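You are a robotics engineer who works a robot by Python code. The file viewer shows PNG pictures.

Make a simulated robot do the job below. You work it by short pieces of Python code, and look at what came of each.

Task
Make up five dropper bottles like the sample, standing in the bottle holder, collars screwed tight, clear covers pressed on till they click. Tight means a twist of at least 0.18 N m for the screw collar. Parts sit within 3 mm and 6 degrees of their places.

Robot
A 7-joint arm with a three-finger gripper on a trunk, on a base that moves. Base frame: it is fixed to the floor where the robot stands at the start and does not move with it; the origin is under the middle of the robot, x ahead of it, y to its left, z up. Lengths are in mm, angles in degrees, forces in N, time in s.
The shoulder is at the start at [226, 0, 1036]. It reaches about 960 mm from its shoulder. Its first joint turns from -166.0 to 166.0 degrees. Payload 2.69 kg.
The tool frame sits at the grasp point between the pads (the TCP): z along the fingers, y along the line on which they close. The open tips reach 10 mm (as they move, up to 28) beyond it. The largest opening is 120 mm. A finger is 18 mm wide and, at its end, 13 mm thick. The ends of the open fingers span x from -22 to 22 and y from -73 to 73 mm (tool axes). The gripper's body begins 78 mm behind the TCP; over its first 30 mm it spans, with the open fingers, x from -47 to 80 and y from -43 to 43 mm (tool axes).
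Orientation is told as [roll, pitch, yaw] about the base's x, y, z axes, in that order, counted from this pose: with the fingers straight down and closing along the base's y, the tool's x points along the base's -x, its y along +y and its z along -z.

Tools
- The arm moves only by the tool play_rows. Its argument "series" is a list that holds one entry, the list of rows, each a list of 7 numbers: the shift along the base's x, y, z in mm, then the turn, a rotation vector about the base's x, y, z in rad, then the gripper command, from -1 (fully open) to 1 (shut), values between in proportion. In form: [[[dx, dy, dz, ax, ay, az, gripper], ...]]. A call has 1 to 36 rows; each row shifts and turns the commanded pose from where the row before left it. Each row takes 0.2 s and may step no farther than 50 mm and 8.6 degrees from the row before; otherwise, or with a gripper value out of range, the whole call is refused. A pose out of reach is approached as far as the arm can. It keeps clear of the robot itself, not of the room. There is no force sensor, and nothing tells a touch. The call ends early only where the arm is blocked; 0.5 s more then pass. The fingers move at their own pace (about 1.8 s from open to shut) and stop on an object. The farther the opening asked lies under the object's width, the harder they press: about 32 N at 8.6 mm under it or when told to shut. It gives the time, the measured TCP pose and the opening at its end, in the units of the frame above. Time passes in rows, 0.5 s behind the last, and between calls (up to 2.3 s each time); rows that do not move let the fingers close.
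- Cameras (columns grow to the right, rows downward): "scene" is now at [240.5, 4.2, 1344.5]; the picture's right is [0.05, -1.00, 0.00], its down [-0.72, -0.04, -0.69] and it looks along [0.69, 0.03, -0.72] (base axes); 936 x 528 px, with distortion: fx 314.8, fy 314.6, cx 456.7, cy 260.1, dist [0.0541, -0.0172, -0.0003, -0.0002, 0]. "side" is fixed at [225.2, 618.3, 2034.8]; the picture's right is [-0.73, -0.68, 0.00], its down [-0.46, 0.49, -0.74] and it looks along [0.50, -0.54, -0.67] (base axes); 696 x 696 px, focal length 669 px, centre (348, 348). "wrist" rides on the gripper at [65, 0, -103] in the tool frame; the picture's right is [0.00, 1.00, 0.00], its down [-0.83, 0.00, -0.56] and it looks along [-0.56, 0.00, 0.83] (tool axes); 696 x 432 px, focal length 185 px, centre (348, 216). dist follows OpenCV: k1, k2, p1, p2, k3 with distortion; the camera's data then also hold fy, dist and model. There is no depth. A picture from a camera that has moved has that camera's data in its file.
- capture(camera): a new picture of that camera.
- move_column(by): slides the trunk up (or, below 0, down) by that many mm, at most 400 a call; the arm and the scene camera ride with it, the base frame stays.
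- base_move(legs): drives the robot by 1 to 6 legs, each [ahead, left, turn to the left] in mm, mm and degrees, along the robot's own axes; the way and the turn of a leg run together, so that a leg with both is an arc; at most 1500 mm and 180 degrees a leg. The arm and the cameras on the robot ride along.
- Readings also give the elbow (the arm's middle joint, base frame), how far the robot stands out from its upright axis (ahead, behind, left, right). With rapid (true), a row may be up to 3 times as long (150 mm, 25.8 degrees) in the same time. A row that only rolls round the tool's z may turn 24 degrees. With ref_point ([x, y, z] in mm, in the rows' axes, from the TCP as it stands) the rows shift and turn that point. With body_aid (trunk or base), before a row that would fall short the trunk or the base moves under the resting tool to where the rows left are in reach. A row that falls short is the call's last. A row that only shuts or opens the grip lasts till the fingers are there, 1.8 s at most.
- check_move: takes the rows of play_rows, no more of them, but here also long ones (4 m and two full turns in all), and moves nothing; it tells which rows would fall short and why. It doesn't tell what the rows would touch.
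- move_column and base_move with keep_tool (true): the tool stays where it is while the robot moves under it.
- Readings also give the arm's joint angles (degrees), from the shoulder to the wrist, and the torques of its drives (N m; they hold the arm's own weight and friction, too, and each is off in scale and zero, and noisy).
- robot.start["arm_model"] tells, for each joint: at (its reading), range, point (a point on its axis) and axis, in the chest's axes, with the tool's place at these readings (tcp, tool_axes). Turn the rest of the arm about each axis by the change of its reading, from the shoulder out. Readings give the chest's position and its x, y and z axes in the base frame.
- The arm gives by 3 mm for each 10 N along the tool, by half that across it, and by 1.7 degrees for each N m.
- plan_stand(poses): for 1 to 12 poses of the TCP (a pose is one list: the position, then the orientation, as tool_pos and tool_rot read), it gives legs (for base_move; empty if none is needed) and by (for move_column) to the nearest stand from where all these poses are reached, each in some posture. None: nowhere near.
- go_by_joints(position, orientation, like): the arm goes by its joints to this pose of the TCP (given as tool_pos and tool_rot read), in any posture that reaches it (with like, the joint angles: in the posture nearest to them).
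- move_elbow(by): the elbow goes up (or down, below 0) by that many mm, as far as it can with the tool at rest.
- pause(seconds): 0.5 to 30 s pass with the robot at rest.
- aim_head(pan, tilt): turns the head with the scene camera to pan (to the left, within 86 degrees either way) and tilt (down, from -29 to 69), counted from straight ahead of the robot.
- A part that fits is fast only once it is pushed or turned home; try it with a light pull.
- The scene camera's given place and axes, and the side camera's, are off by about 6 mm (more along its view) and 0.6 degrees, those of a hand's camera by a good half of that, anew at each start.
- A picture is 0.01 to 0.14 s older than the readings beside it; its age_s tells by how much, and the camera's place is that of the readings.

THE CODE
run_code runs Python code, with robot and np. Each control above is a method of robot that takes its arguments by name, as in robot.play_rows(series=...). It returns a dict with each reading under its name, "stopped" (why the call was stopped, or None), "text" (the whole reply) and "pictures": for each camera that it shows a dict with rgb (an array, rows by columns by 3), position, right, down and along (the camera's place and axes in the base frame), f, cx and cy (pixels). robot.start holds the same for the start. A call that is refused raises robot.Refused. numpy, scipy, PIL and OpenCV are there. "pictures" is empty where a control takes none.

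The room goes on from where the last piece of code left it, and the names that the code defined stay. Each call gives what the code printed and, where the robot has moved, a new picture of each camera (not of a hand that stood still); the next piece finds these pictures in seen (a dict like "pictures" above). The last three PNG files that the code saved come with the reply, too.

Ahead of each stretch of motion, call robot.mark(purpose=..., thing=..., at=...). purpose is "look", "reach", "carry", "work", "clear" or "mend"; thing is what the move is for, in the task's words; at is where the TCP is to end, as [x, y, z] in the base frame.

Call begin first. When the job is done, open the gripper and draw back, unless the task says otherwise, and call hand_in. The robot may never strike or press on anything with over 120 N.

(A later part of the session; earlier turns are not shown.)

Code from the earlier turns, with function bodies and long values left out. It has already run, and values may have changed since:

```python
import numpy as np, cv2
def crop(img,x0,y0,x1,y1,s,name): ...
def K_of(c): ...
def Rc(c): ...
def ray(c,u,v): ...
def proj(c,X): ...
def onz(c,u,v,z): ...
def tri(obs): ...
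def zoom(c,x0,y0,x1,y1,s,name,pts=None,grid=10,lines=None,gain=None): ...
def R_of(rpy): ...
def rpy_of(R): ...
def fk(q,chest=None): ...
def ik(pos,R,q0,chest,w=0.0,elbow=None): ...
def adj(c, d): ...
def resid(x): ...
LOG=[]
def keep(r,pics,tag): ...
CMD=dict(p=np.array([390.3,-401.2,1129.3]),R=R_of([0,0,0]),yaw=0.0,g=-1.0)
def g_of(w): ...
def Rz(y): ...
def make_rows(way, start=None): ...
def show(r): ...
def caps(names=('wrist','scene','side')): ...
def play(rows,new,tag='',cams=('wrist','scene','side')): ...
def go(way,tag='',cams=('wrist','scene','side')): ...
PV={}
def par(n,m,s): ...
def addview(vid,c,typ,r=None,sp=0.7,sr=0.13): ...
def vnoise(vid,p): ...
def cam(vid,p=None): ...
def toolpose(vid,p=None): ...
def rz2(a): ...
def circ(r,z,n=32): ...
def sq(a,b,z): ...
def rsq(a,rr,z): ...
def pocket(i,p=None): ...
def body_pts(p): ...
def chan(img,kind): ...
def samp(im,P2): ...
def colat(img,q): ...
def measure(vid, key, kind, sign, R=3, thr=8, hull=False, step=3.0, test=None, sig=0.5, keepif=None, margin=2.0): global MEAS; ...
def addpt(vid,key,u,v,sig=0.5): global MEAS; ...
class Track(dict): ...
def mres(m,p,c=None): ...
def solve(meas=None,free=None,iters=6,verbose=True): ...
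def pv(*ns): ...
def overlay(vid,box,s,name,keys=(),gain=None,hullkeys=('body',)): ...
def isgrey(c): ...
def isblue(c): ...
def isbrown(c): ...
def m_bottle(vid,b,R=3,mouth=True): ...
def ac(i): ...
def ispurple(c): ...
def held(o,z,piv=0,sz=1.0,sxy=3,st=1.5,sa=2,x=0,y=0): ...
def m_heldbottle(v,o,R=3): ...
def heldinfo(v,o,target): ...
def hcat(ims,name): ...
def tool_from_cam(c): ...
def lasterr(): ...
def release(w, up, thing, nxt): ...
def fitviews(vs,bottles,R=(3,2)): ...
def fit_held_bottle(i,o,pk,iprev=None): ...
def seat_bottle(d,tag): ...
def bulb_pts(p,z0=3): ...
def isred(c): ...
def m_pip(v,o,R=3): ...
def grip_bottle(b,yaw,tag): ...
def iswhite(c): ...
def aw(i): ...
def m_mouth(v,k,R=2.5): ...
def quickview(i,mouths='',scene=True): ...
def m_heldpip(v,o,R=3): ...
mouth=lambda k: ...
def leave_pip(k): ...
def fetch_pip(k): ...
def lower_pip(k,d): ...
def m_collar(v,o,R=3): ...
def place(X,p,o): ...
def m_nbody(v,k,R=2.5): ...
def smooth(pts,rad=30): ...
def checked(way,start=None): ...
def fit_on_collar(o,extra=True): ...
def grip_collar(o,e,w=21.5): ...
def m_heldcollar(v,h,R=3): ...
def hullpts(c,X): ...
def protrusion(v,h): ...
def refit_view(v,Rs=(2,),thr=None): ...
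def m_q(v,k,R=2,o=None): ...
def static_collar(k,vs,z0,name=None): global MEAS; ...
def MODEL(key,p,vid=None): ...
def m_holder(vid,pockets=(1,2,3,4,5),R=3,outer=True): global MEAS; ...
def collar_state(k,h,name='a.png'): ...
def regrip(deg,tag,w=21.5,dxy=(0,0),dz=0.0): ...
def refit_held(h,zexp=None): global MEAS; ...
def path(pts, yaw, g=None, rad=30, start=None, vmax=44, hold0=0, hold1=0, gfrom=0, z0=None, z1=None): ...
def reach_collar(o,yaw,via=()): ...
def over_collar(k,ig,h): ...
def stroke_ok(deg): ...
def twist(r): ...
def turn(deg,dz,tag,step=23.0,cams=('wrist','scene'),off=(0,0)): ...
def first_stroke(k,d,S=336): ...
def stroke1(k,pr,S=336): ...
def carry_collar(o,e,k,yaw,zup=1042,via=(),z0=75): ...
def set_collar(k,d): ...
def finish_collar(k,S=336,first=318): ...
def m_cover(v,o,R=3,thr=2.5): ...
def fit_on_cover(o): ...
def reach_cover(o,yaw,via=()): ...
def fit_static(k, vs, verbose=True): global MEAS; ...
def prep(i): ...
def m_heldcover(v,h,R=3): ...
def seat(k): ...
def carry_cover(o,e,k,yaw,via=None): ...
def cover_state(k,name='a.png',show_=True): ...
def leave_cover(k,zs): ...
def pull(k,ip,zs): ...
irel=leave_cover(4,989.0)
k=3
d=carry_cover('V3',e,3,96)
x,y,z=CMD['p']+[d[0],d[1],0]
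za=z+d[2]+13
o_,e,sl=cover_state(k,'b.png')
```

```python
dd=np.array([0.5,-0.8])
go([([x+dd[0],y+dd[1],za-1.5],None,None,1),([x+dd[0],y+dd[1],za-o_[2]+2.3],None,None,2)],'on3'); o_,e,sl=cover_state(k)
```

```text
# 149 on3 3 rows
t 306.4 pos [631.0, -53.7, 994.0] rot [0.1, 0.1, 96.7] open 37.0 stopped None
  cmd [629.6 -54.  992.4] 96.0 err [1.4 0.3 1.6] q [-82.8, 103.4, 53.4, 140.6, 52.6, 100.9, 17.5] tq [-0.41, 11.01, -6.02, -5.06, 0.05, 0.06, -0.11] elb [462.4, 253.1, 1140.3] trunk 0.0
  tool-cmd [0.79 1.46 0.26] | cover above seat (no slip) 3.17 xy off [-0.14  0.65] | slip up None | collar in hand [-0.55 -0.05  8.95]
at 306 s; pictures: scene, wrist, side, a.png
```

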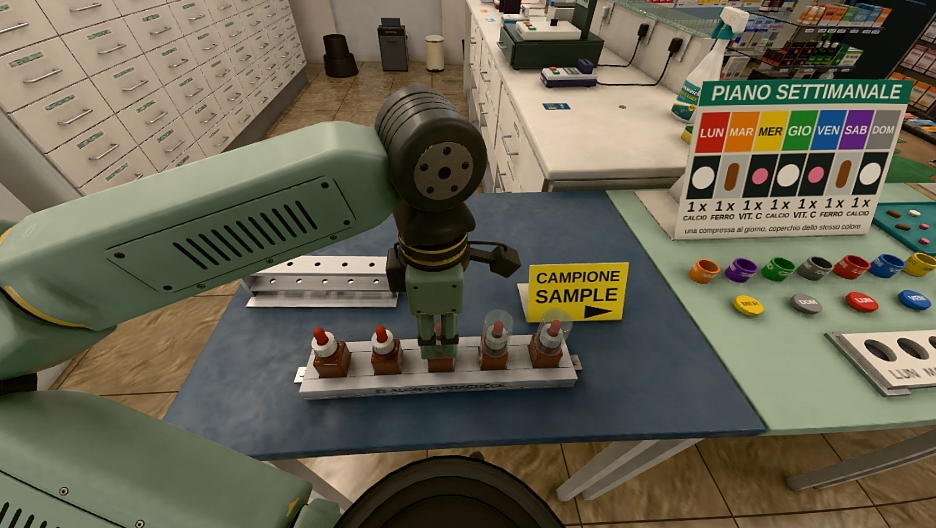

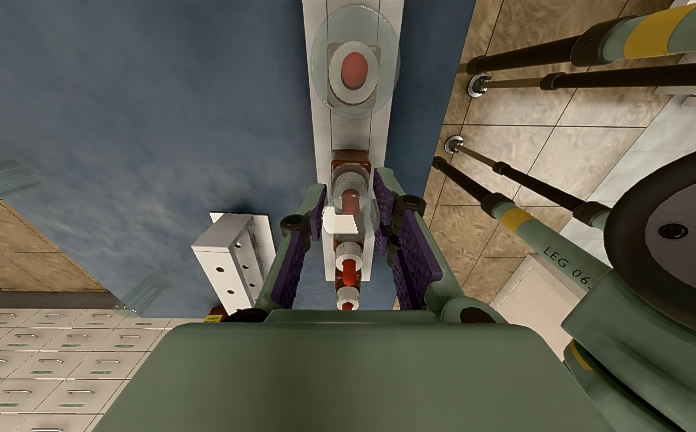

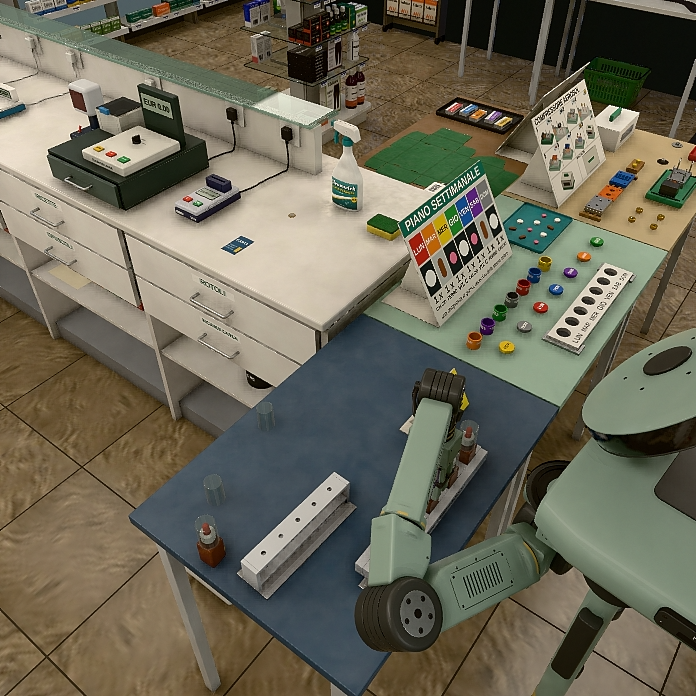

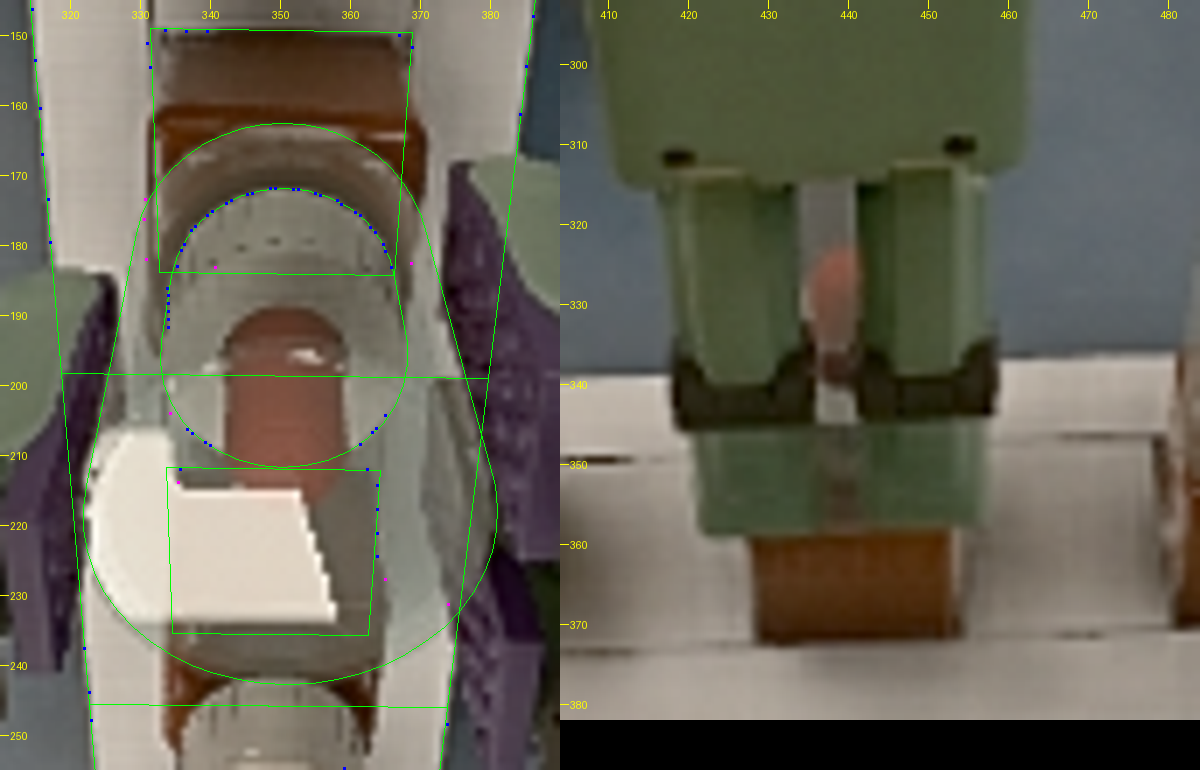

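```python
x,y,z=CMD['p']; y-=0.3; zs=989.7
robot.mark(purpose="work",thing="clear cover",at=[x,y,zs])
go([([x,y,zs-4],None,None,1),([x,y,zs-9.3],None,None,2)],'press3'); o_,e,sl=cover_state(k); ip=len(LOG)-1
```

```text
# 150 press3 3 rows
t 307.1 pos [630.9, -52.1, 990.8] rot [-0.1, 0.1, 96.7] open 37.0 stopped None
  cmd [629.6 -54.3 980.4] 96.0 err [ 1.3  2.2 10.4] q [-82.8, 103.0, 54.1, 141.0, 53.3, 100.5, 17.4] tq [-1.21, 9.2, 0.11, 0.82, 0.44, 0.54, -0.2] elb [461.9, 256.8, 1137.0] trunk 0.0
  tool-cmd [0.57 1.97 8.98] | cover above seat (no slip) -0.1 xy off [-0.16  0.65] | slip up None | collar in hand [-0.06 -0.2  11.63]
at 307 s; pictures: scene, wrist, side, a.png
```

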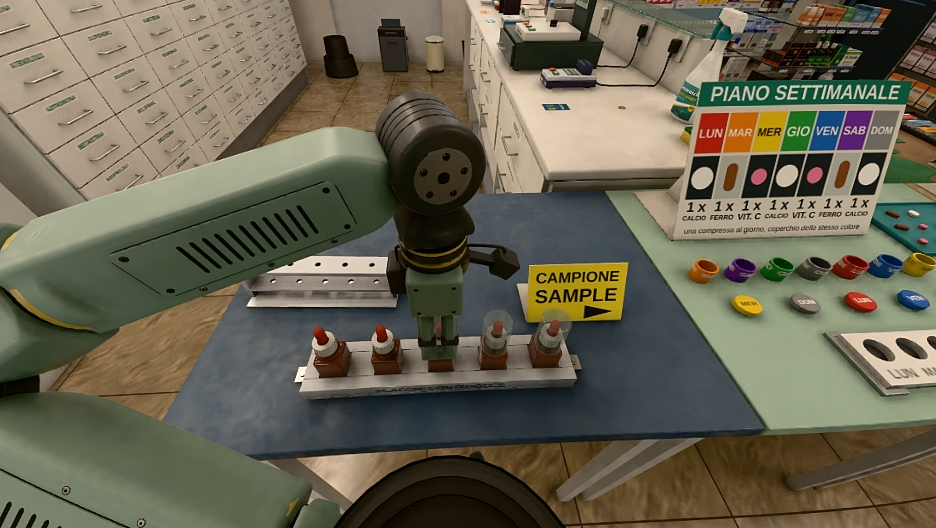

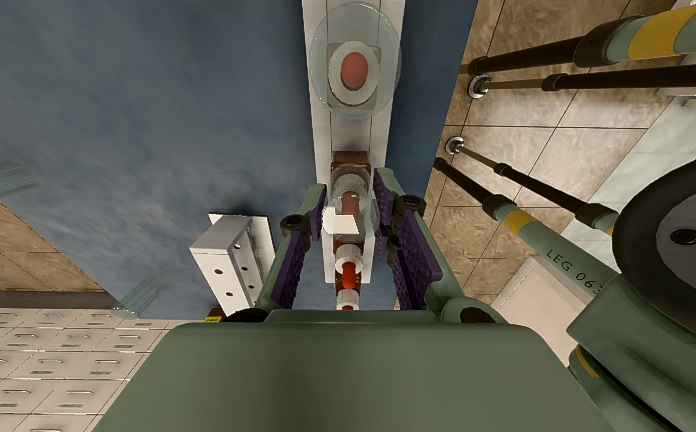

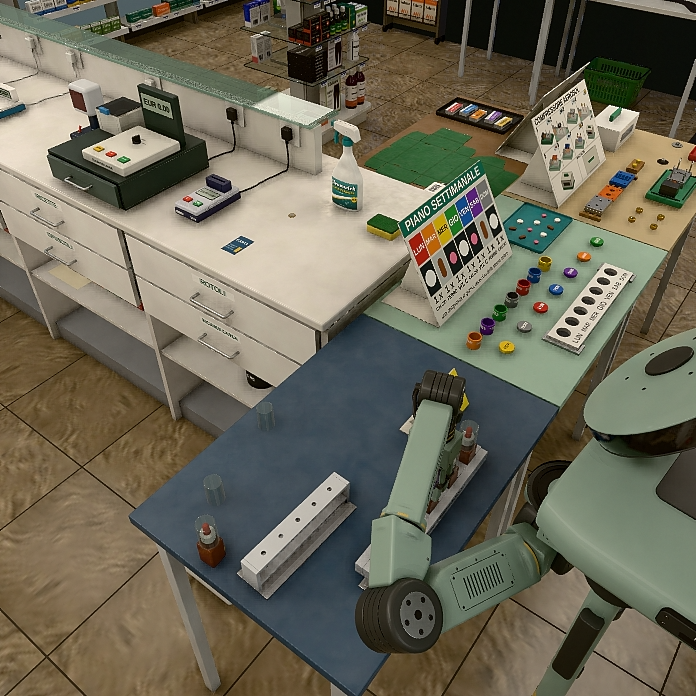

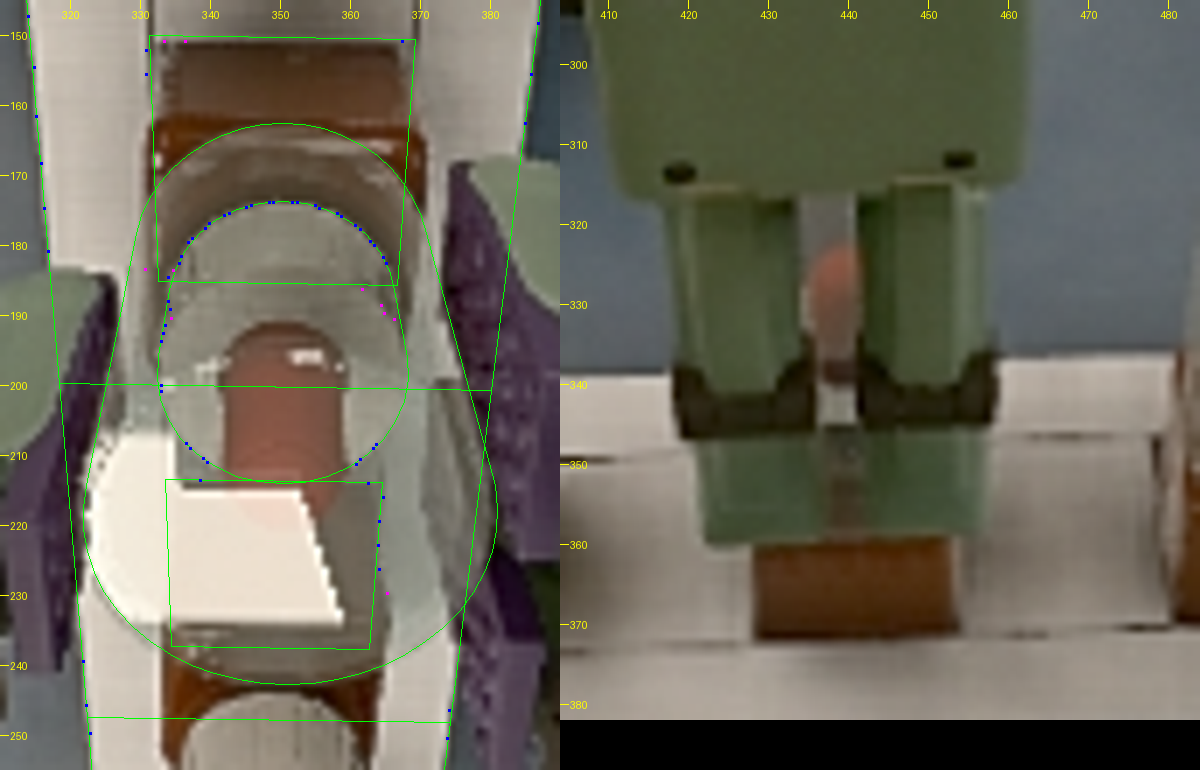

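```python
pull(k,ip,zs)
```

```text
# 151 pull3 2 rows
t 307.9 pos [628.7, -53.7, 994.8] rot [0.0, 0.1, 96.6] open 36.3 stopped None
  cmd [629.6 -54.3 995.2] 96.0 err [-0.9  0.6 -0.4] q [-82.6, 103.5, 53.1, 140.4, 52.3, 101.1, 17.4] tq [-0.19, 11.74, -5.78, -5.23, 0.05, 0.26, -0.16] elb [462.7, 256.0, 1136.4] trunk 0.0
  tool-cmd [ 0.77  1.18 -0.56] | cover above seat (no slip) 5.15 xy off [-0.12  0.09] | slip up None | collar in hand [ 0.36 -0.24 10.73]
at 308 s; pictures: scene, wrist, side, a.png
```

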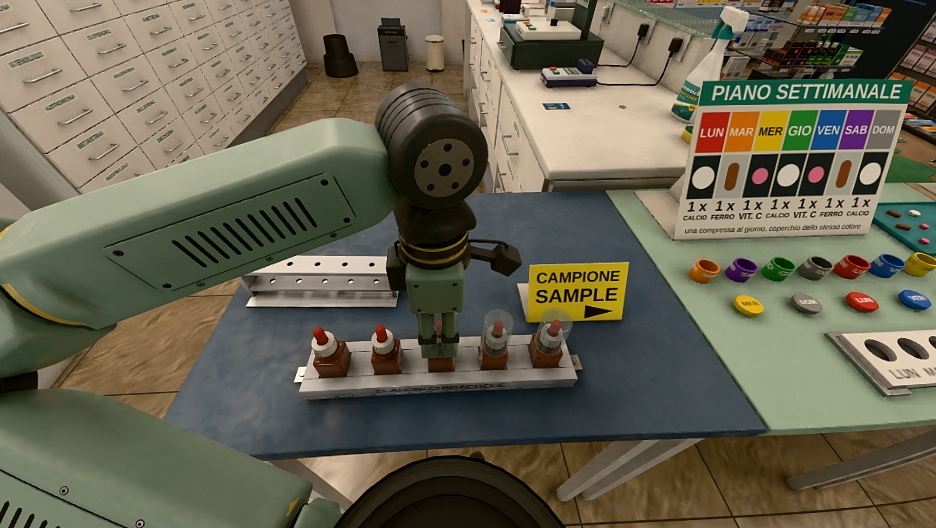

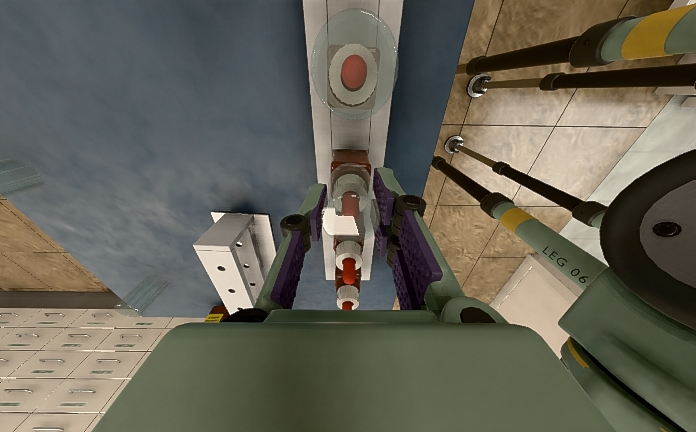

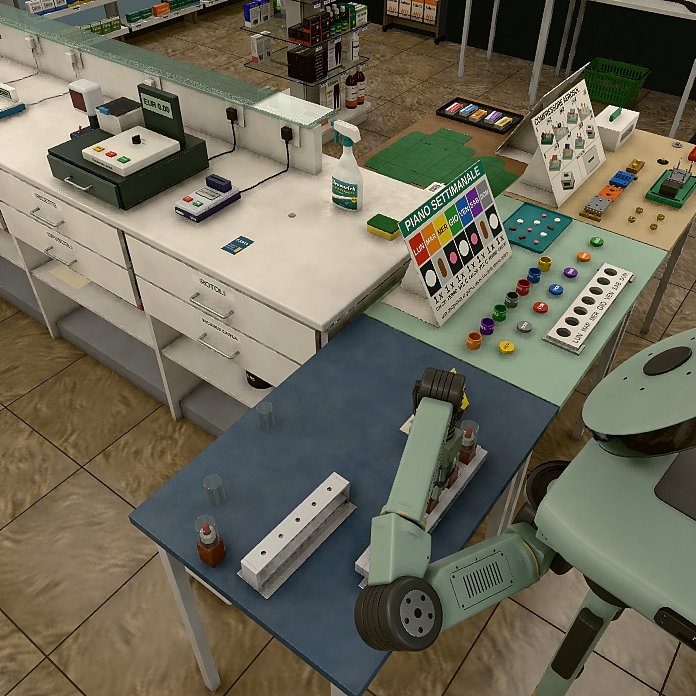

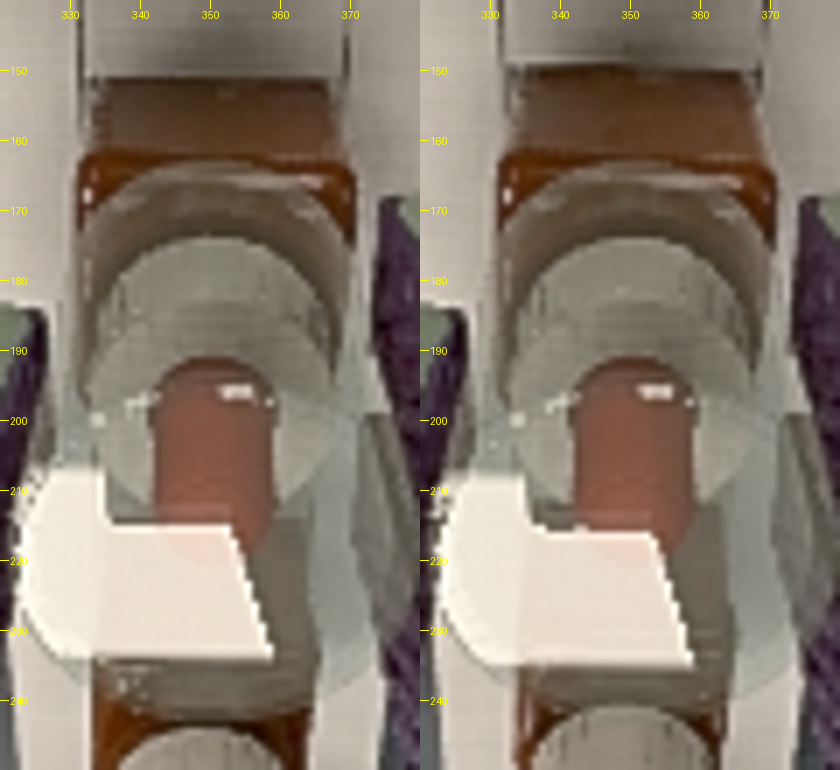

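```python
irel=leave_cover(3,989.2); e=reach_cover('V2',96); prep(irel);prep(irel+1); fit_static(2,[f'w{irel}',f'c{irel}',f'c{irel+1}']); print(e)
```

```text
# 152 relV3 5 rows
t 309.8 pos [631.5, -53.6, 1035.0] rot [0.1, -0.2, 96.7] open 53.7 stopped None
  cmd [ 629.6  -54.3 1036. ] 96.0 err [ 1.9  0.7 -1. ] q [-82.0, 106.9, 48.6, 135.3, 47.7, 104.0, 18.4] tq [0.26, 11.52, -6.26, -5.41, -0.09, 0.09, -0.26] elb [463.2, 247.3, 1164.9] trunk 0.0
  cam-err [ 3.47  0.22 -0.32] rpy [ 4.000e-02 -2.400e-01  9.657e+01]
11 rows: every row is in reach
# 153 aboveV2 11 rows
t 312.5 pos [1034.3, 11.4, 969.8] rot [0.1, 0.0, 96.5] open 55.7 stopped None
  cmd [1032.1   10.7  970. ] 96.0 err [ 2.2  0.7 -0.2] q [-36.7, 103.5, 84.1, 54.9, 82.1, 102.6, 63.7] tq [-0.78, 24.36, -8.14, -1.34, 0.08, 0.14, -0.2] elb [690.0, 97.5, 1122.8] trunk 0.0
  cam-err [0.07 1.48 0.37] rpy [ 1.500e-01 -6.000e-02  9.658e+01]
  tool-cmd [0.17 1.39 0.25] [61]
T2 above base 69.62 off pocket 0.07 -0.21 sd 0.22 [('w152', 15, np.float64(0.19)), ('c152', 24, np.float64(0.13)), ('c153', 7, np.float64(0.35))]
[0.17394497 1.38769854 0.24953977]
at 312 s; pictures: scene, wrist, side, a.png
```

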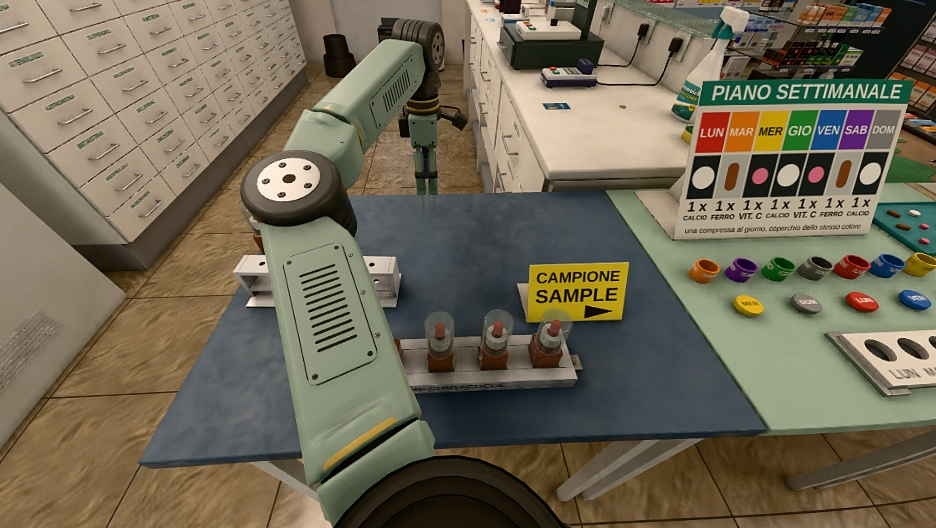

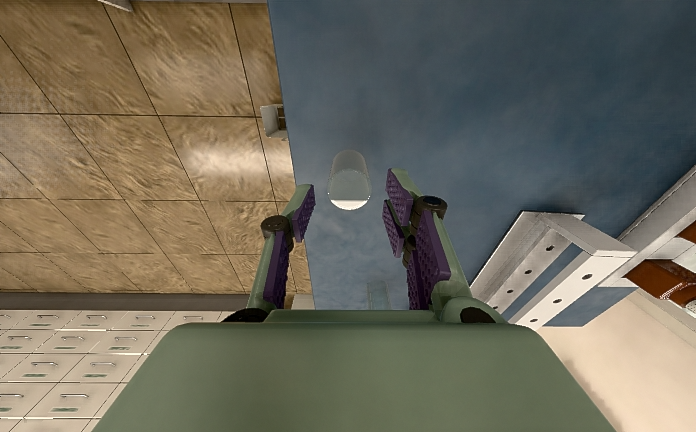

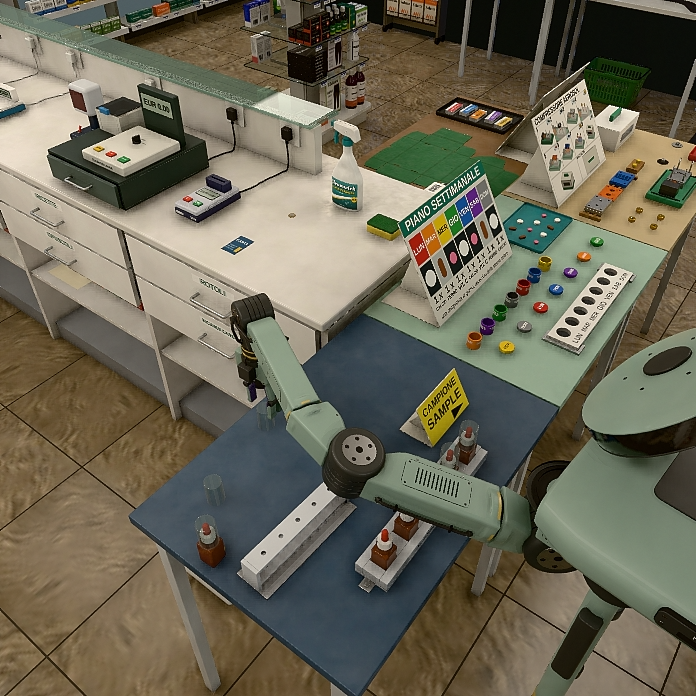

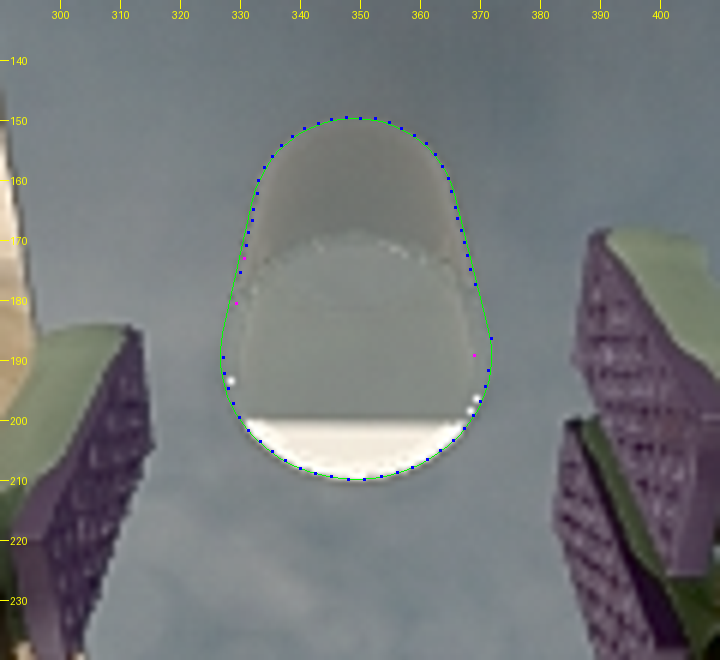

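```python
k=2; kx,ky=PV['V2x']-e[0],PV['V2y']-e[1]
d=carry_cover('V2',e,2,96,via=[[kx,ky,985],[kx-170,ky+3,1062]]); print(d)
```

```text
# 154 gripV2 3 rows
t 314.2 pos [1033.9, 10.3, 926.4] rot [0.1, -0.1, 96.5] open 36.4 stopped None
  cmd [1032.2   10.3  927.5] 96.0 err [ 1.7  0.  -1.1] q [-38.2, 100.2, 85.6, 58.8, 83.5, 99.1, 62.0] tq [-0.58, 23.21, -8.45, -0.73, -0.09, 0.1, -0.13] elb [689.2, 108.6, 1103.8] trunk 0.0
  cam-err [ 0.34  0.85 -0.31] rpy [ 0.11 -0.17 96.63]
HV2x=0.95(0.38)  HV2y=0.48(0.25)  HV2z=-48.93(0.54)  HV2u=-0.17(0.50)  HV2v=0.47(0.57)
12 rows: every row is in reach
# 155 overV2 12 rows
t 317.1 pos [622.1, 17.8, 1050.7] rot [0.1, -0.1, 96.5] open 36.4 stopped None
  cmd [ 622.1   18.3 1052. ] 96.0 err [-0.  -0.5 -1.3] q [-98.2, 108.9, 48.5, 131.9, 47.0, 104.6, 36.8] tq [0.1, 11.78, -6.15, -5.81, -0.16, 0.29, -0.08] elb [368.1, 249.8, 1173.5] trunk 0.0
  cam-err [ 1.16 -0.77 -0.65] rpy [ 1.500e-01 -4.000e-02  9.665e+01]
  tool-cmd [ 1.13  0.02 -1.63]
base [ 622.65   19.04 1001.44] tilt dx,dy deg [-0.07  0.4 ] yaw 96.6 target-base [ -0.79   1.04 -60.63]
[ -0.79327194   1.03862263 -60.63416543]
at 317 s; pictures: scene, wrist, side, a.png
```

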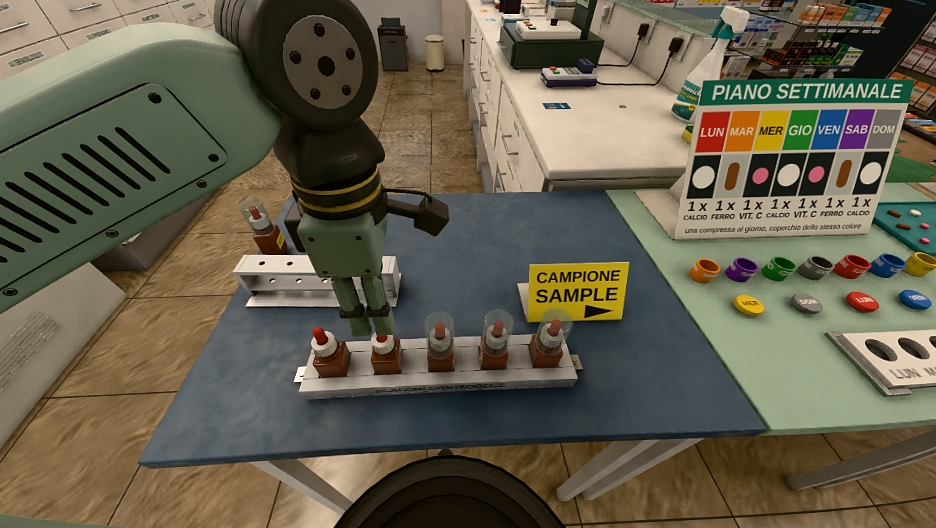

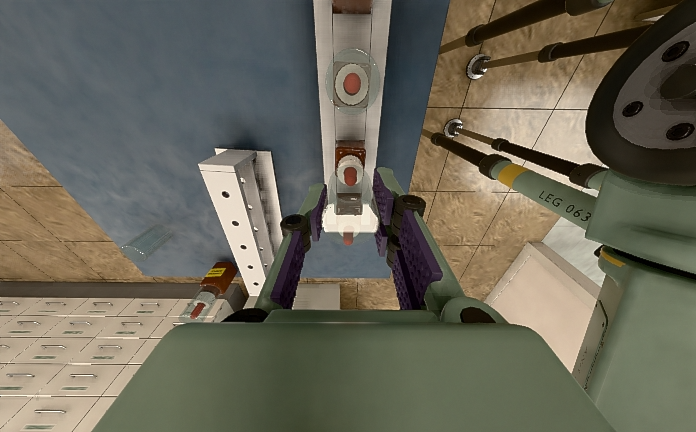

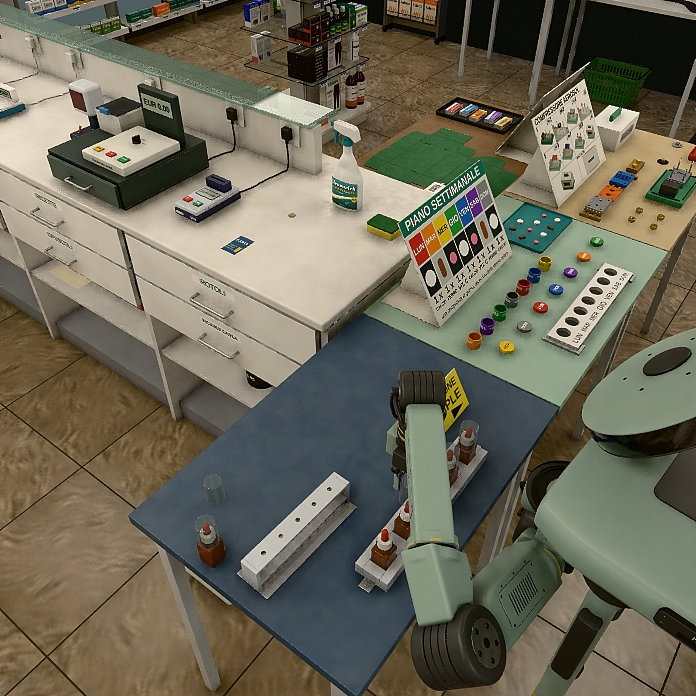

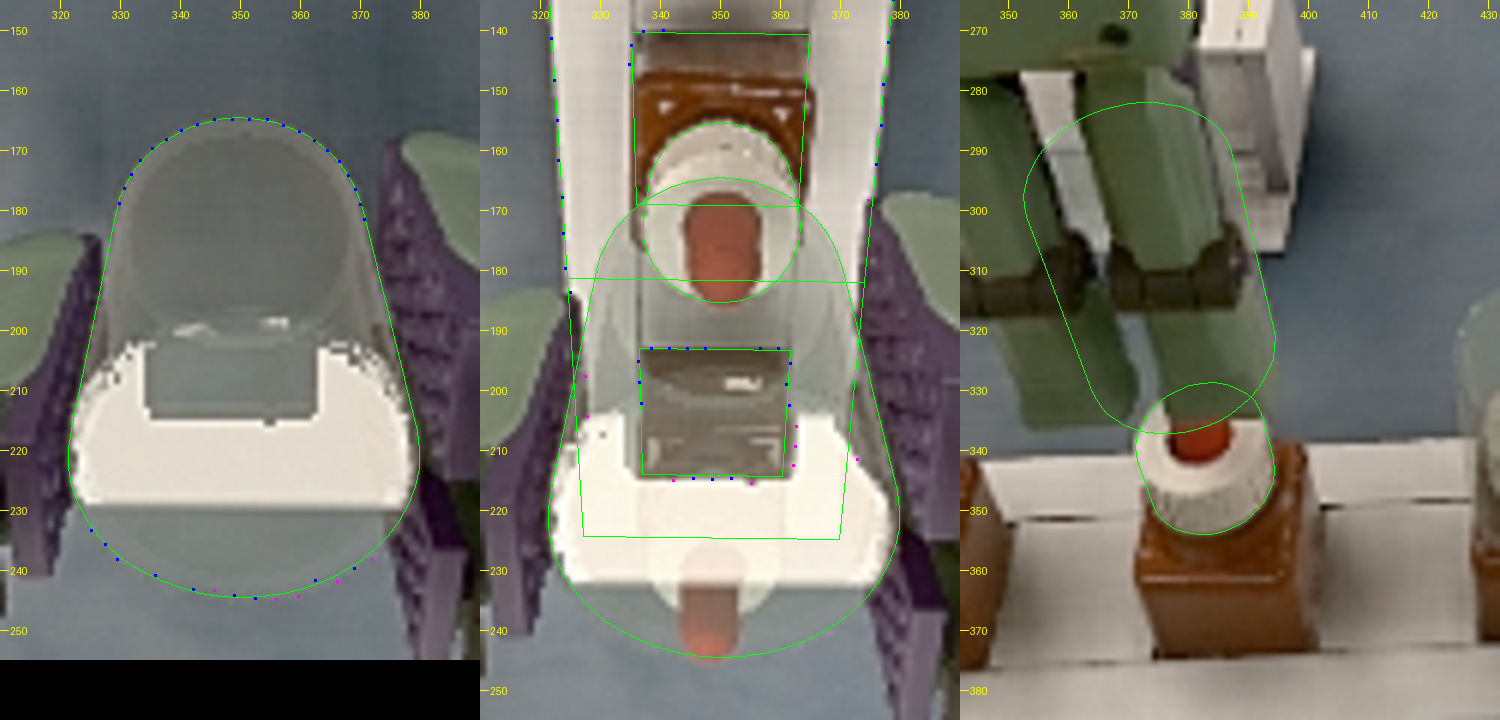

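```python
x,y,z=CMD['p']+[d[0]*0.8,d[1]*0.6,0]; za=z+d[2]+12.5
go([([x,y,z-12],None,None,1),([x,y,za+10],None,None,1),([x,y,za],None,None,1)],'near2',cams=('wrist',)); o_,e,sl=cover_state(k,'b.png')
```

```text
# 156 near2 3 rows
t 318.0 pos [621.6, 18.6, 1003.1] rot [0.1, -0.1, 96.5] open 36.4 stopped None
  cmd [ 621.5   18.9 1003.9] 96.0 err [ 0.1 -0.3 -0.8] q [-98.8, 105.0, 53.8, 138.0, 52.5, 101.1, 35.7] tq [-0.68, 11.0, -6.33, -5.7, -0.11, 0.09, -0.14] elb [366.4, 257.5, 1148.0] trunk 0.0
  tool-cmd [ 0.09  0.02 -1.8 ] | cover above seat (no slip) 12.33 xy off [-0.87 -0.36] | slip up 3.56 | collar in hand [ 0.08 -0.88 -0.44]
at 318 s; pictures: scene, wrist, side, b.png
```

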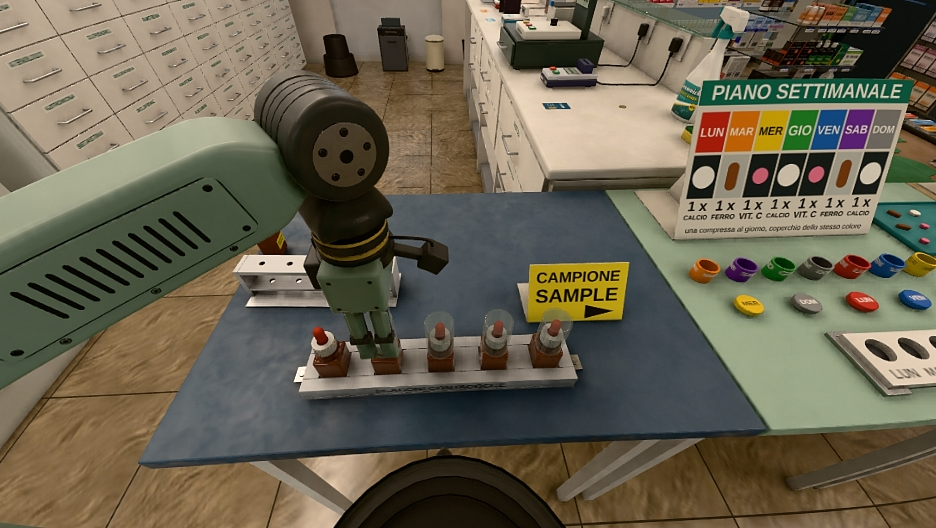

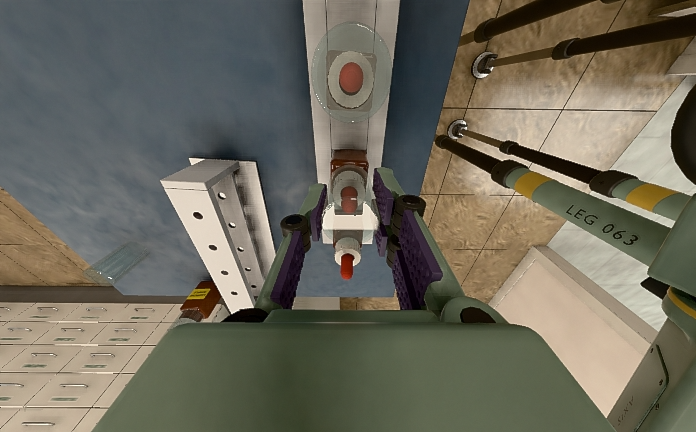

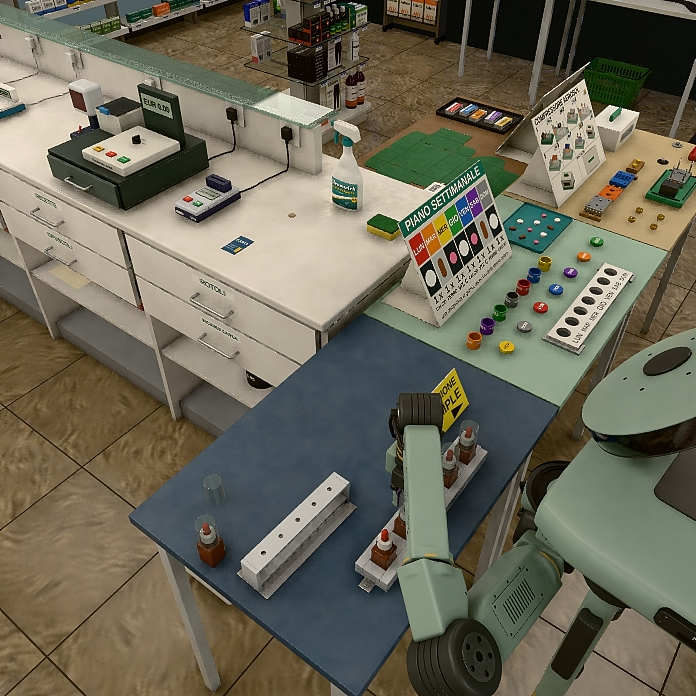

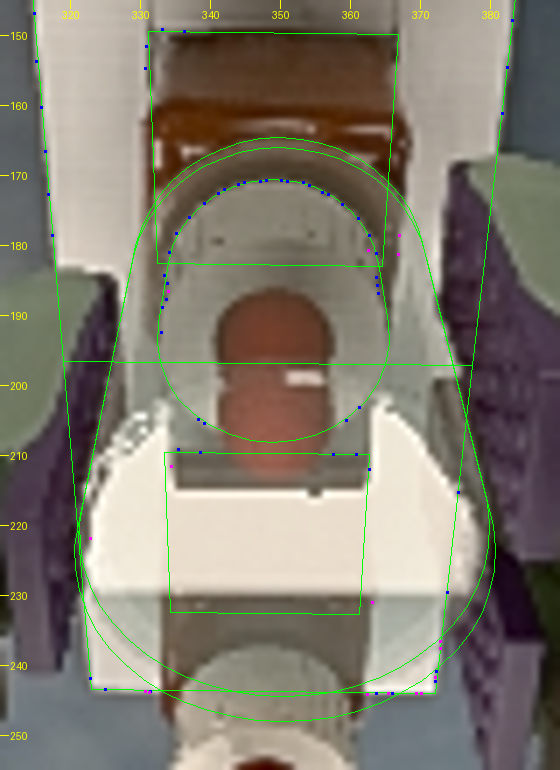

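```python
dd=np.array([0.8,0.25])
go([([x+dd[0],y+dd[1],za-1.5],None,None,1),([x+dd[0],y+dd[1],za-o_[2]+2],None,None,2)],'on2'); o_,e,sl=cover_state(k)
```

```text
# 157 on2 3 rows
t 318.8 pos [622.7, 19.7, 999.4] rot [0.2, 0.1, 96.7] open 36.4 stopped None
  cmd [622.3  19.2 993.5] 96.0 err [0.4 0.5 5.9] q [-98.7, 104.7, 54.5, 138.0, 53.2, 100.9, 35.8] tq [-0.1, 10.62, -2.28, -1.45, 0.05, -0.13, -0.23] elb [363.5, 258.0, 1146.1] trunk 0.0
  tool-cmd [0.52 1.53 5.32] | cover above seat (no slip) 9.12 xy off [0.34 1.31] | slip up None | collar in hand [-1.09  0.79  2.34]
at 319 s; pictures: scene, wrist, side, a.png
```

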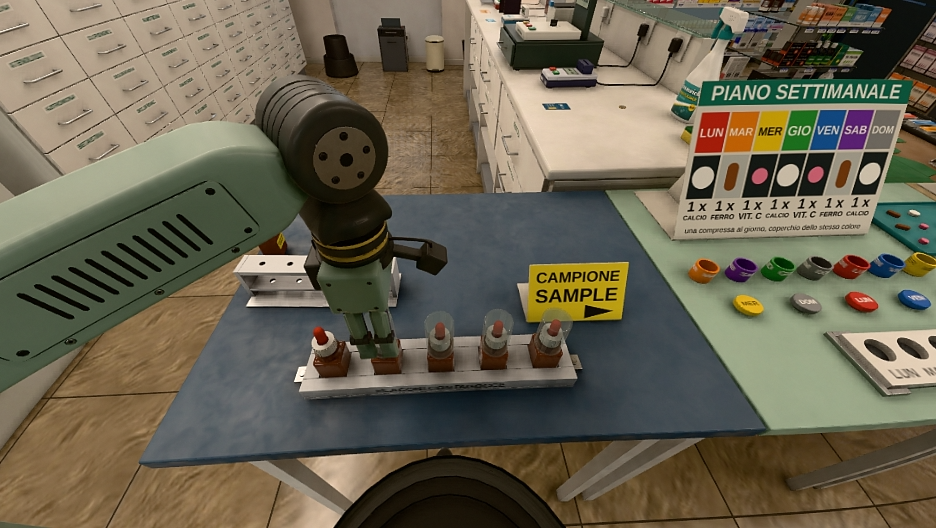

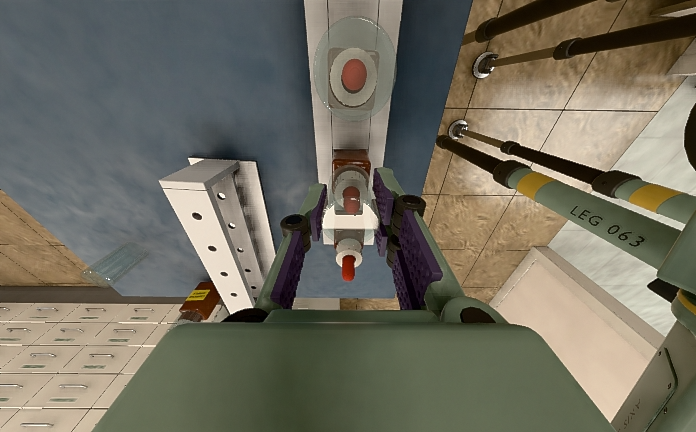

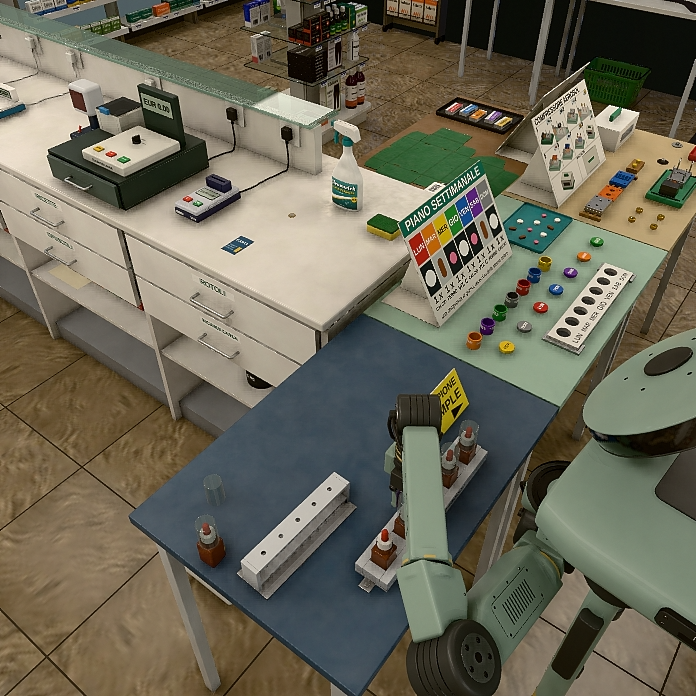

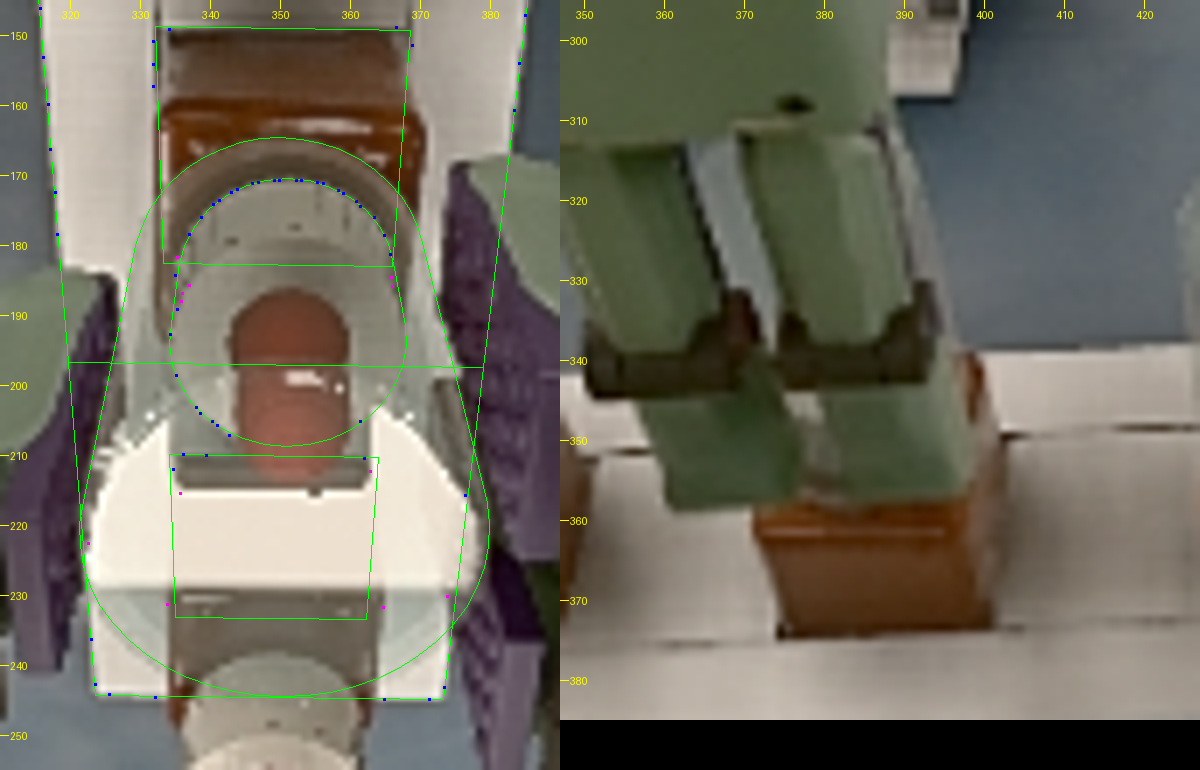

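```python
x,y,z=CMD['p']
robot.mark(purpose="mend",thing="clear cover",at=[x-0.4,y-0.9,1002])
go([([x,y,1001],None,None,1),([x-0.4,y-0.9,1002],None,None,1)],'ease2'); o_,e,sl=cover_state(k)
```

```text
# 158 ease2 2 rows
t 319.5 pos [621.8, 18.8, 1002.2] rot [0.0, -0.1, 96.7] open 36.4 stopped None
  cmd [ 621.9   18.3 1002. ] 96.0 err [-0.1  0.5  0.2] q [-98.7, 104.9, 53.9, 138.0, 52.7, 101.1, 35.6] tq [-0.61, 11.3, -6.55, -5.08, -0.06, 0.23, -0.13] elb [368.2, 257.9, 1147.9] trunk 0.0
  tool-cmd [ 0.33  0.83 -0.8 ] | cover above seat (no slip) 11.47 xy off [-0.16 -0.18] | slip up 4.67 | collar in hand [-0.22 -0.26  0.6 ]
at 320 s; pictures: scene, wrist, side, a.png
```

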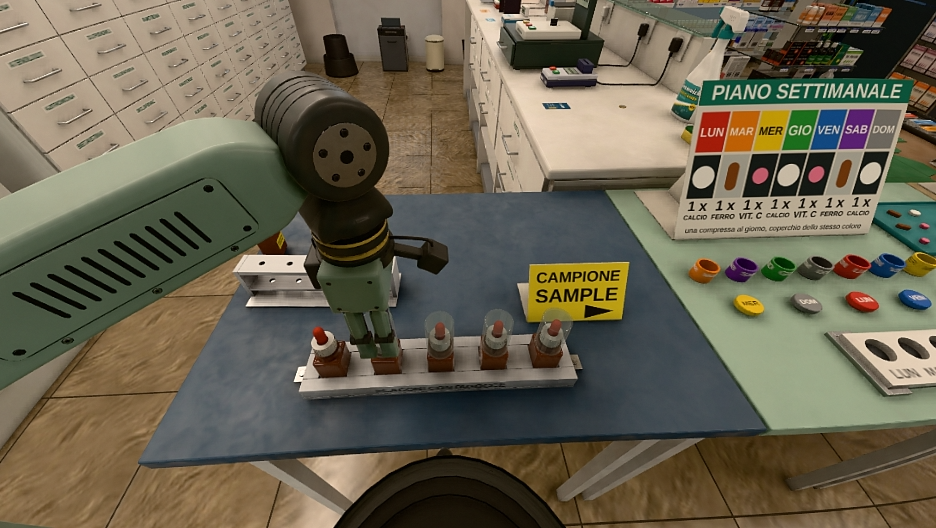

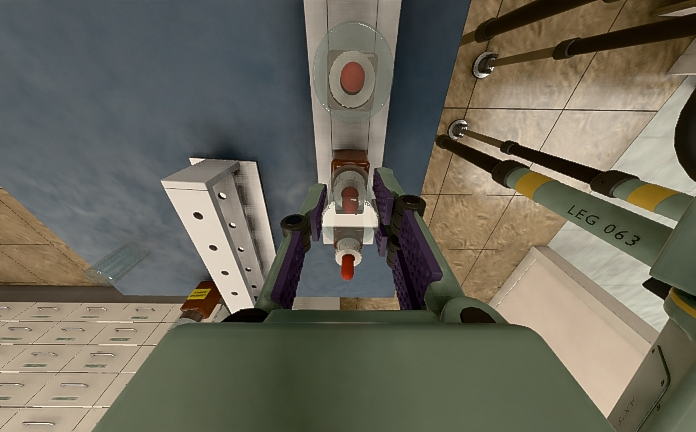

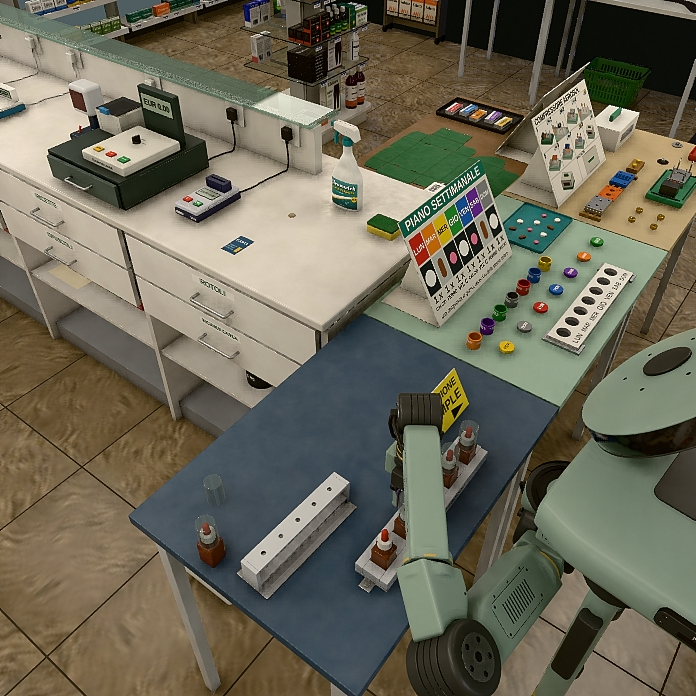

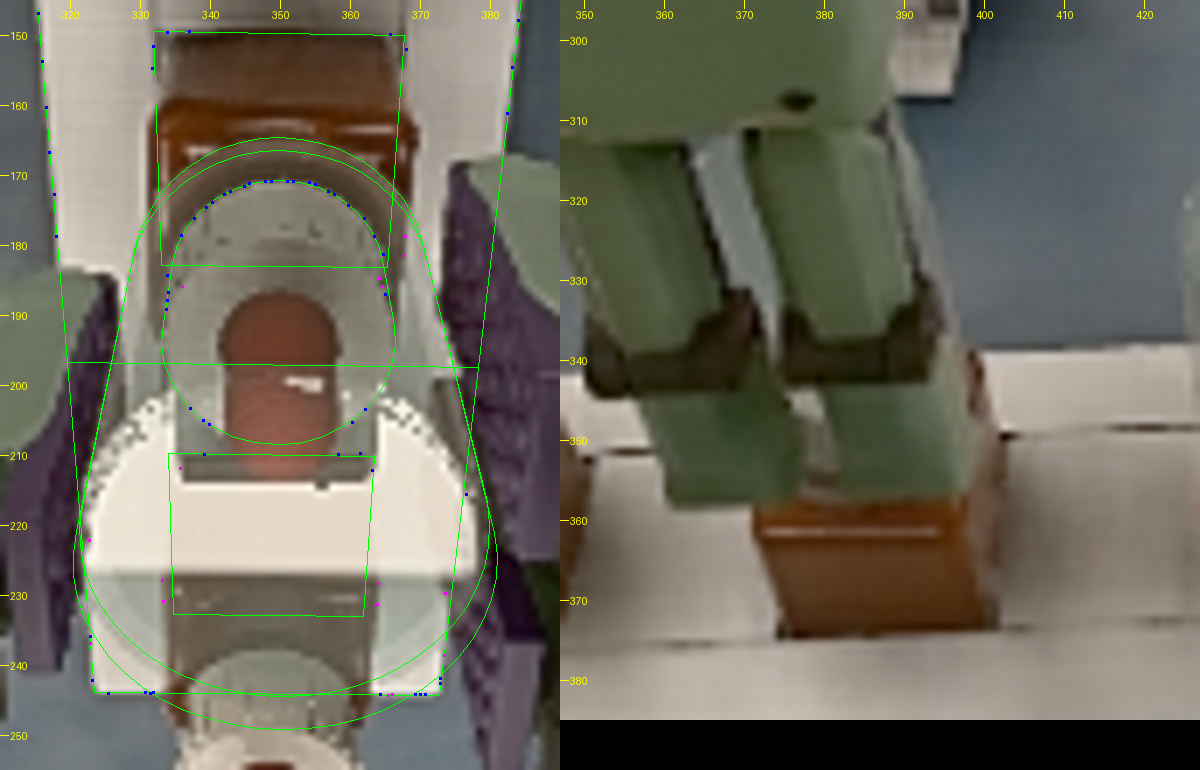

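```python
x,y,z=CMD['p']
robot.mark(purpose="carry",thing="clear cover",at=[x,y,994])
go([([x+0.1,y,z-4],None,None,1),([x+0.1,y,z-7.5],None,None,1)],'on2b'); o_,e,sl=cover_state(k)
```

```text
# 159 on2b 2 rows
t 320.2 pos [622.9, 19.3, 994.1] rot [0.1, -0.1, 96.7] open 36.4 stopped None
  cmd [622.   18.3 994.5] 96.0 err [ 0.9  1.  -0.4] q [-98.6, 104.4, 55.1, 138.6, 53.8, 100.5, 35.5] tq [-0.4, 11.05, -6.47, -4.98, 0.09, 0.02, -0.22] elb [366.5, 258.9, 1145.1] trunk 0.0
  tool-cmd [ 1.26  0.97 -1.4 ] | cover above seat (no slip) 3.37 xy off [ 0.79 -0.14] | slip up None | collar in hand [-0.08  0.59  7.98]
at 320 s; pictures: scene, wrist, side, a.png
```

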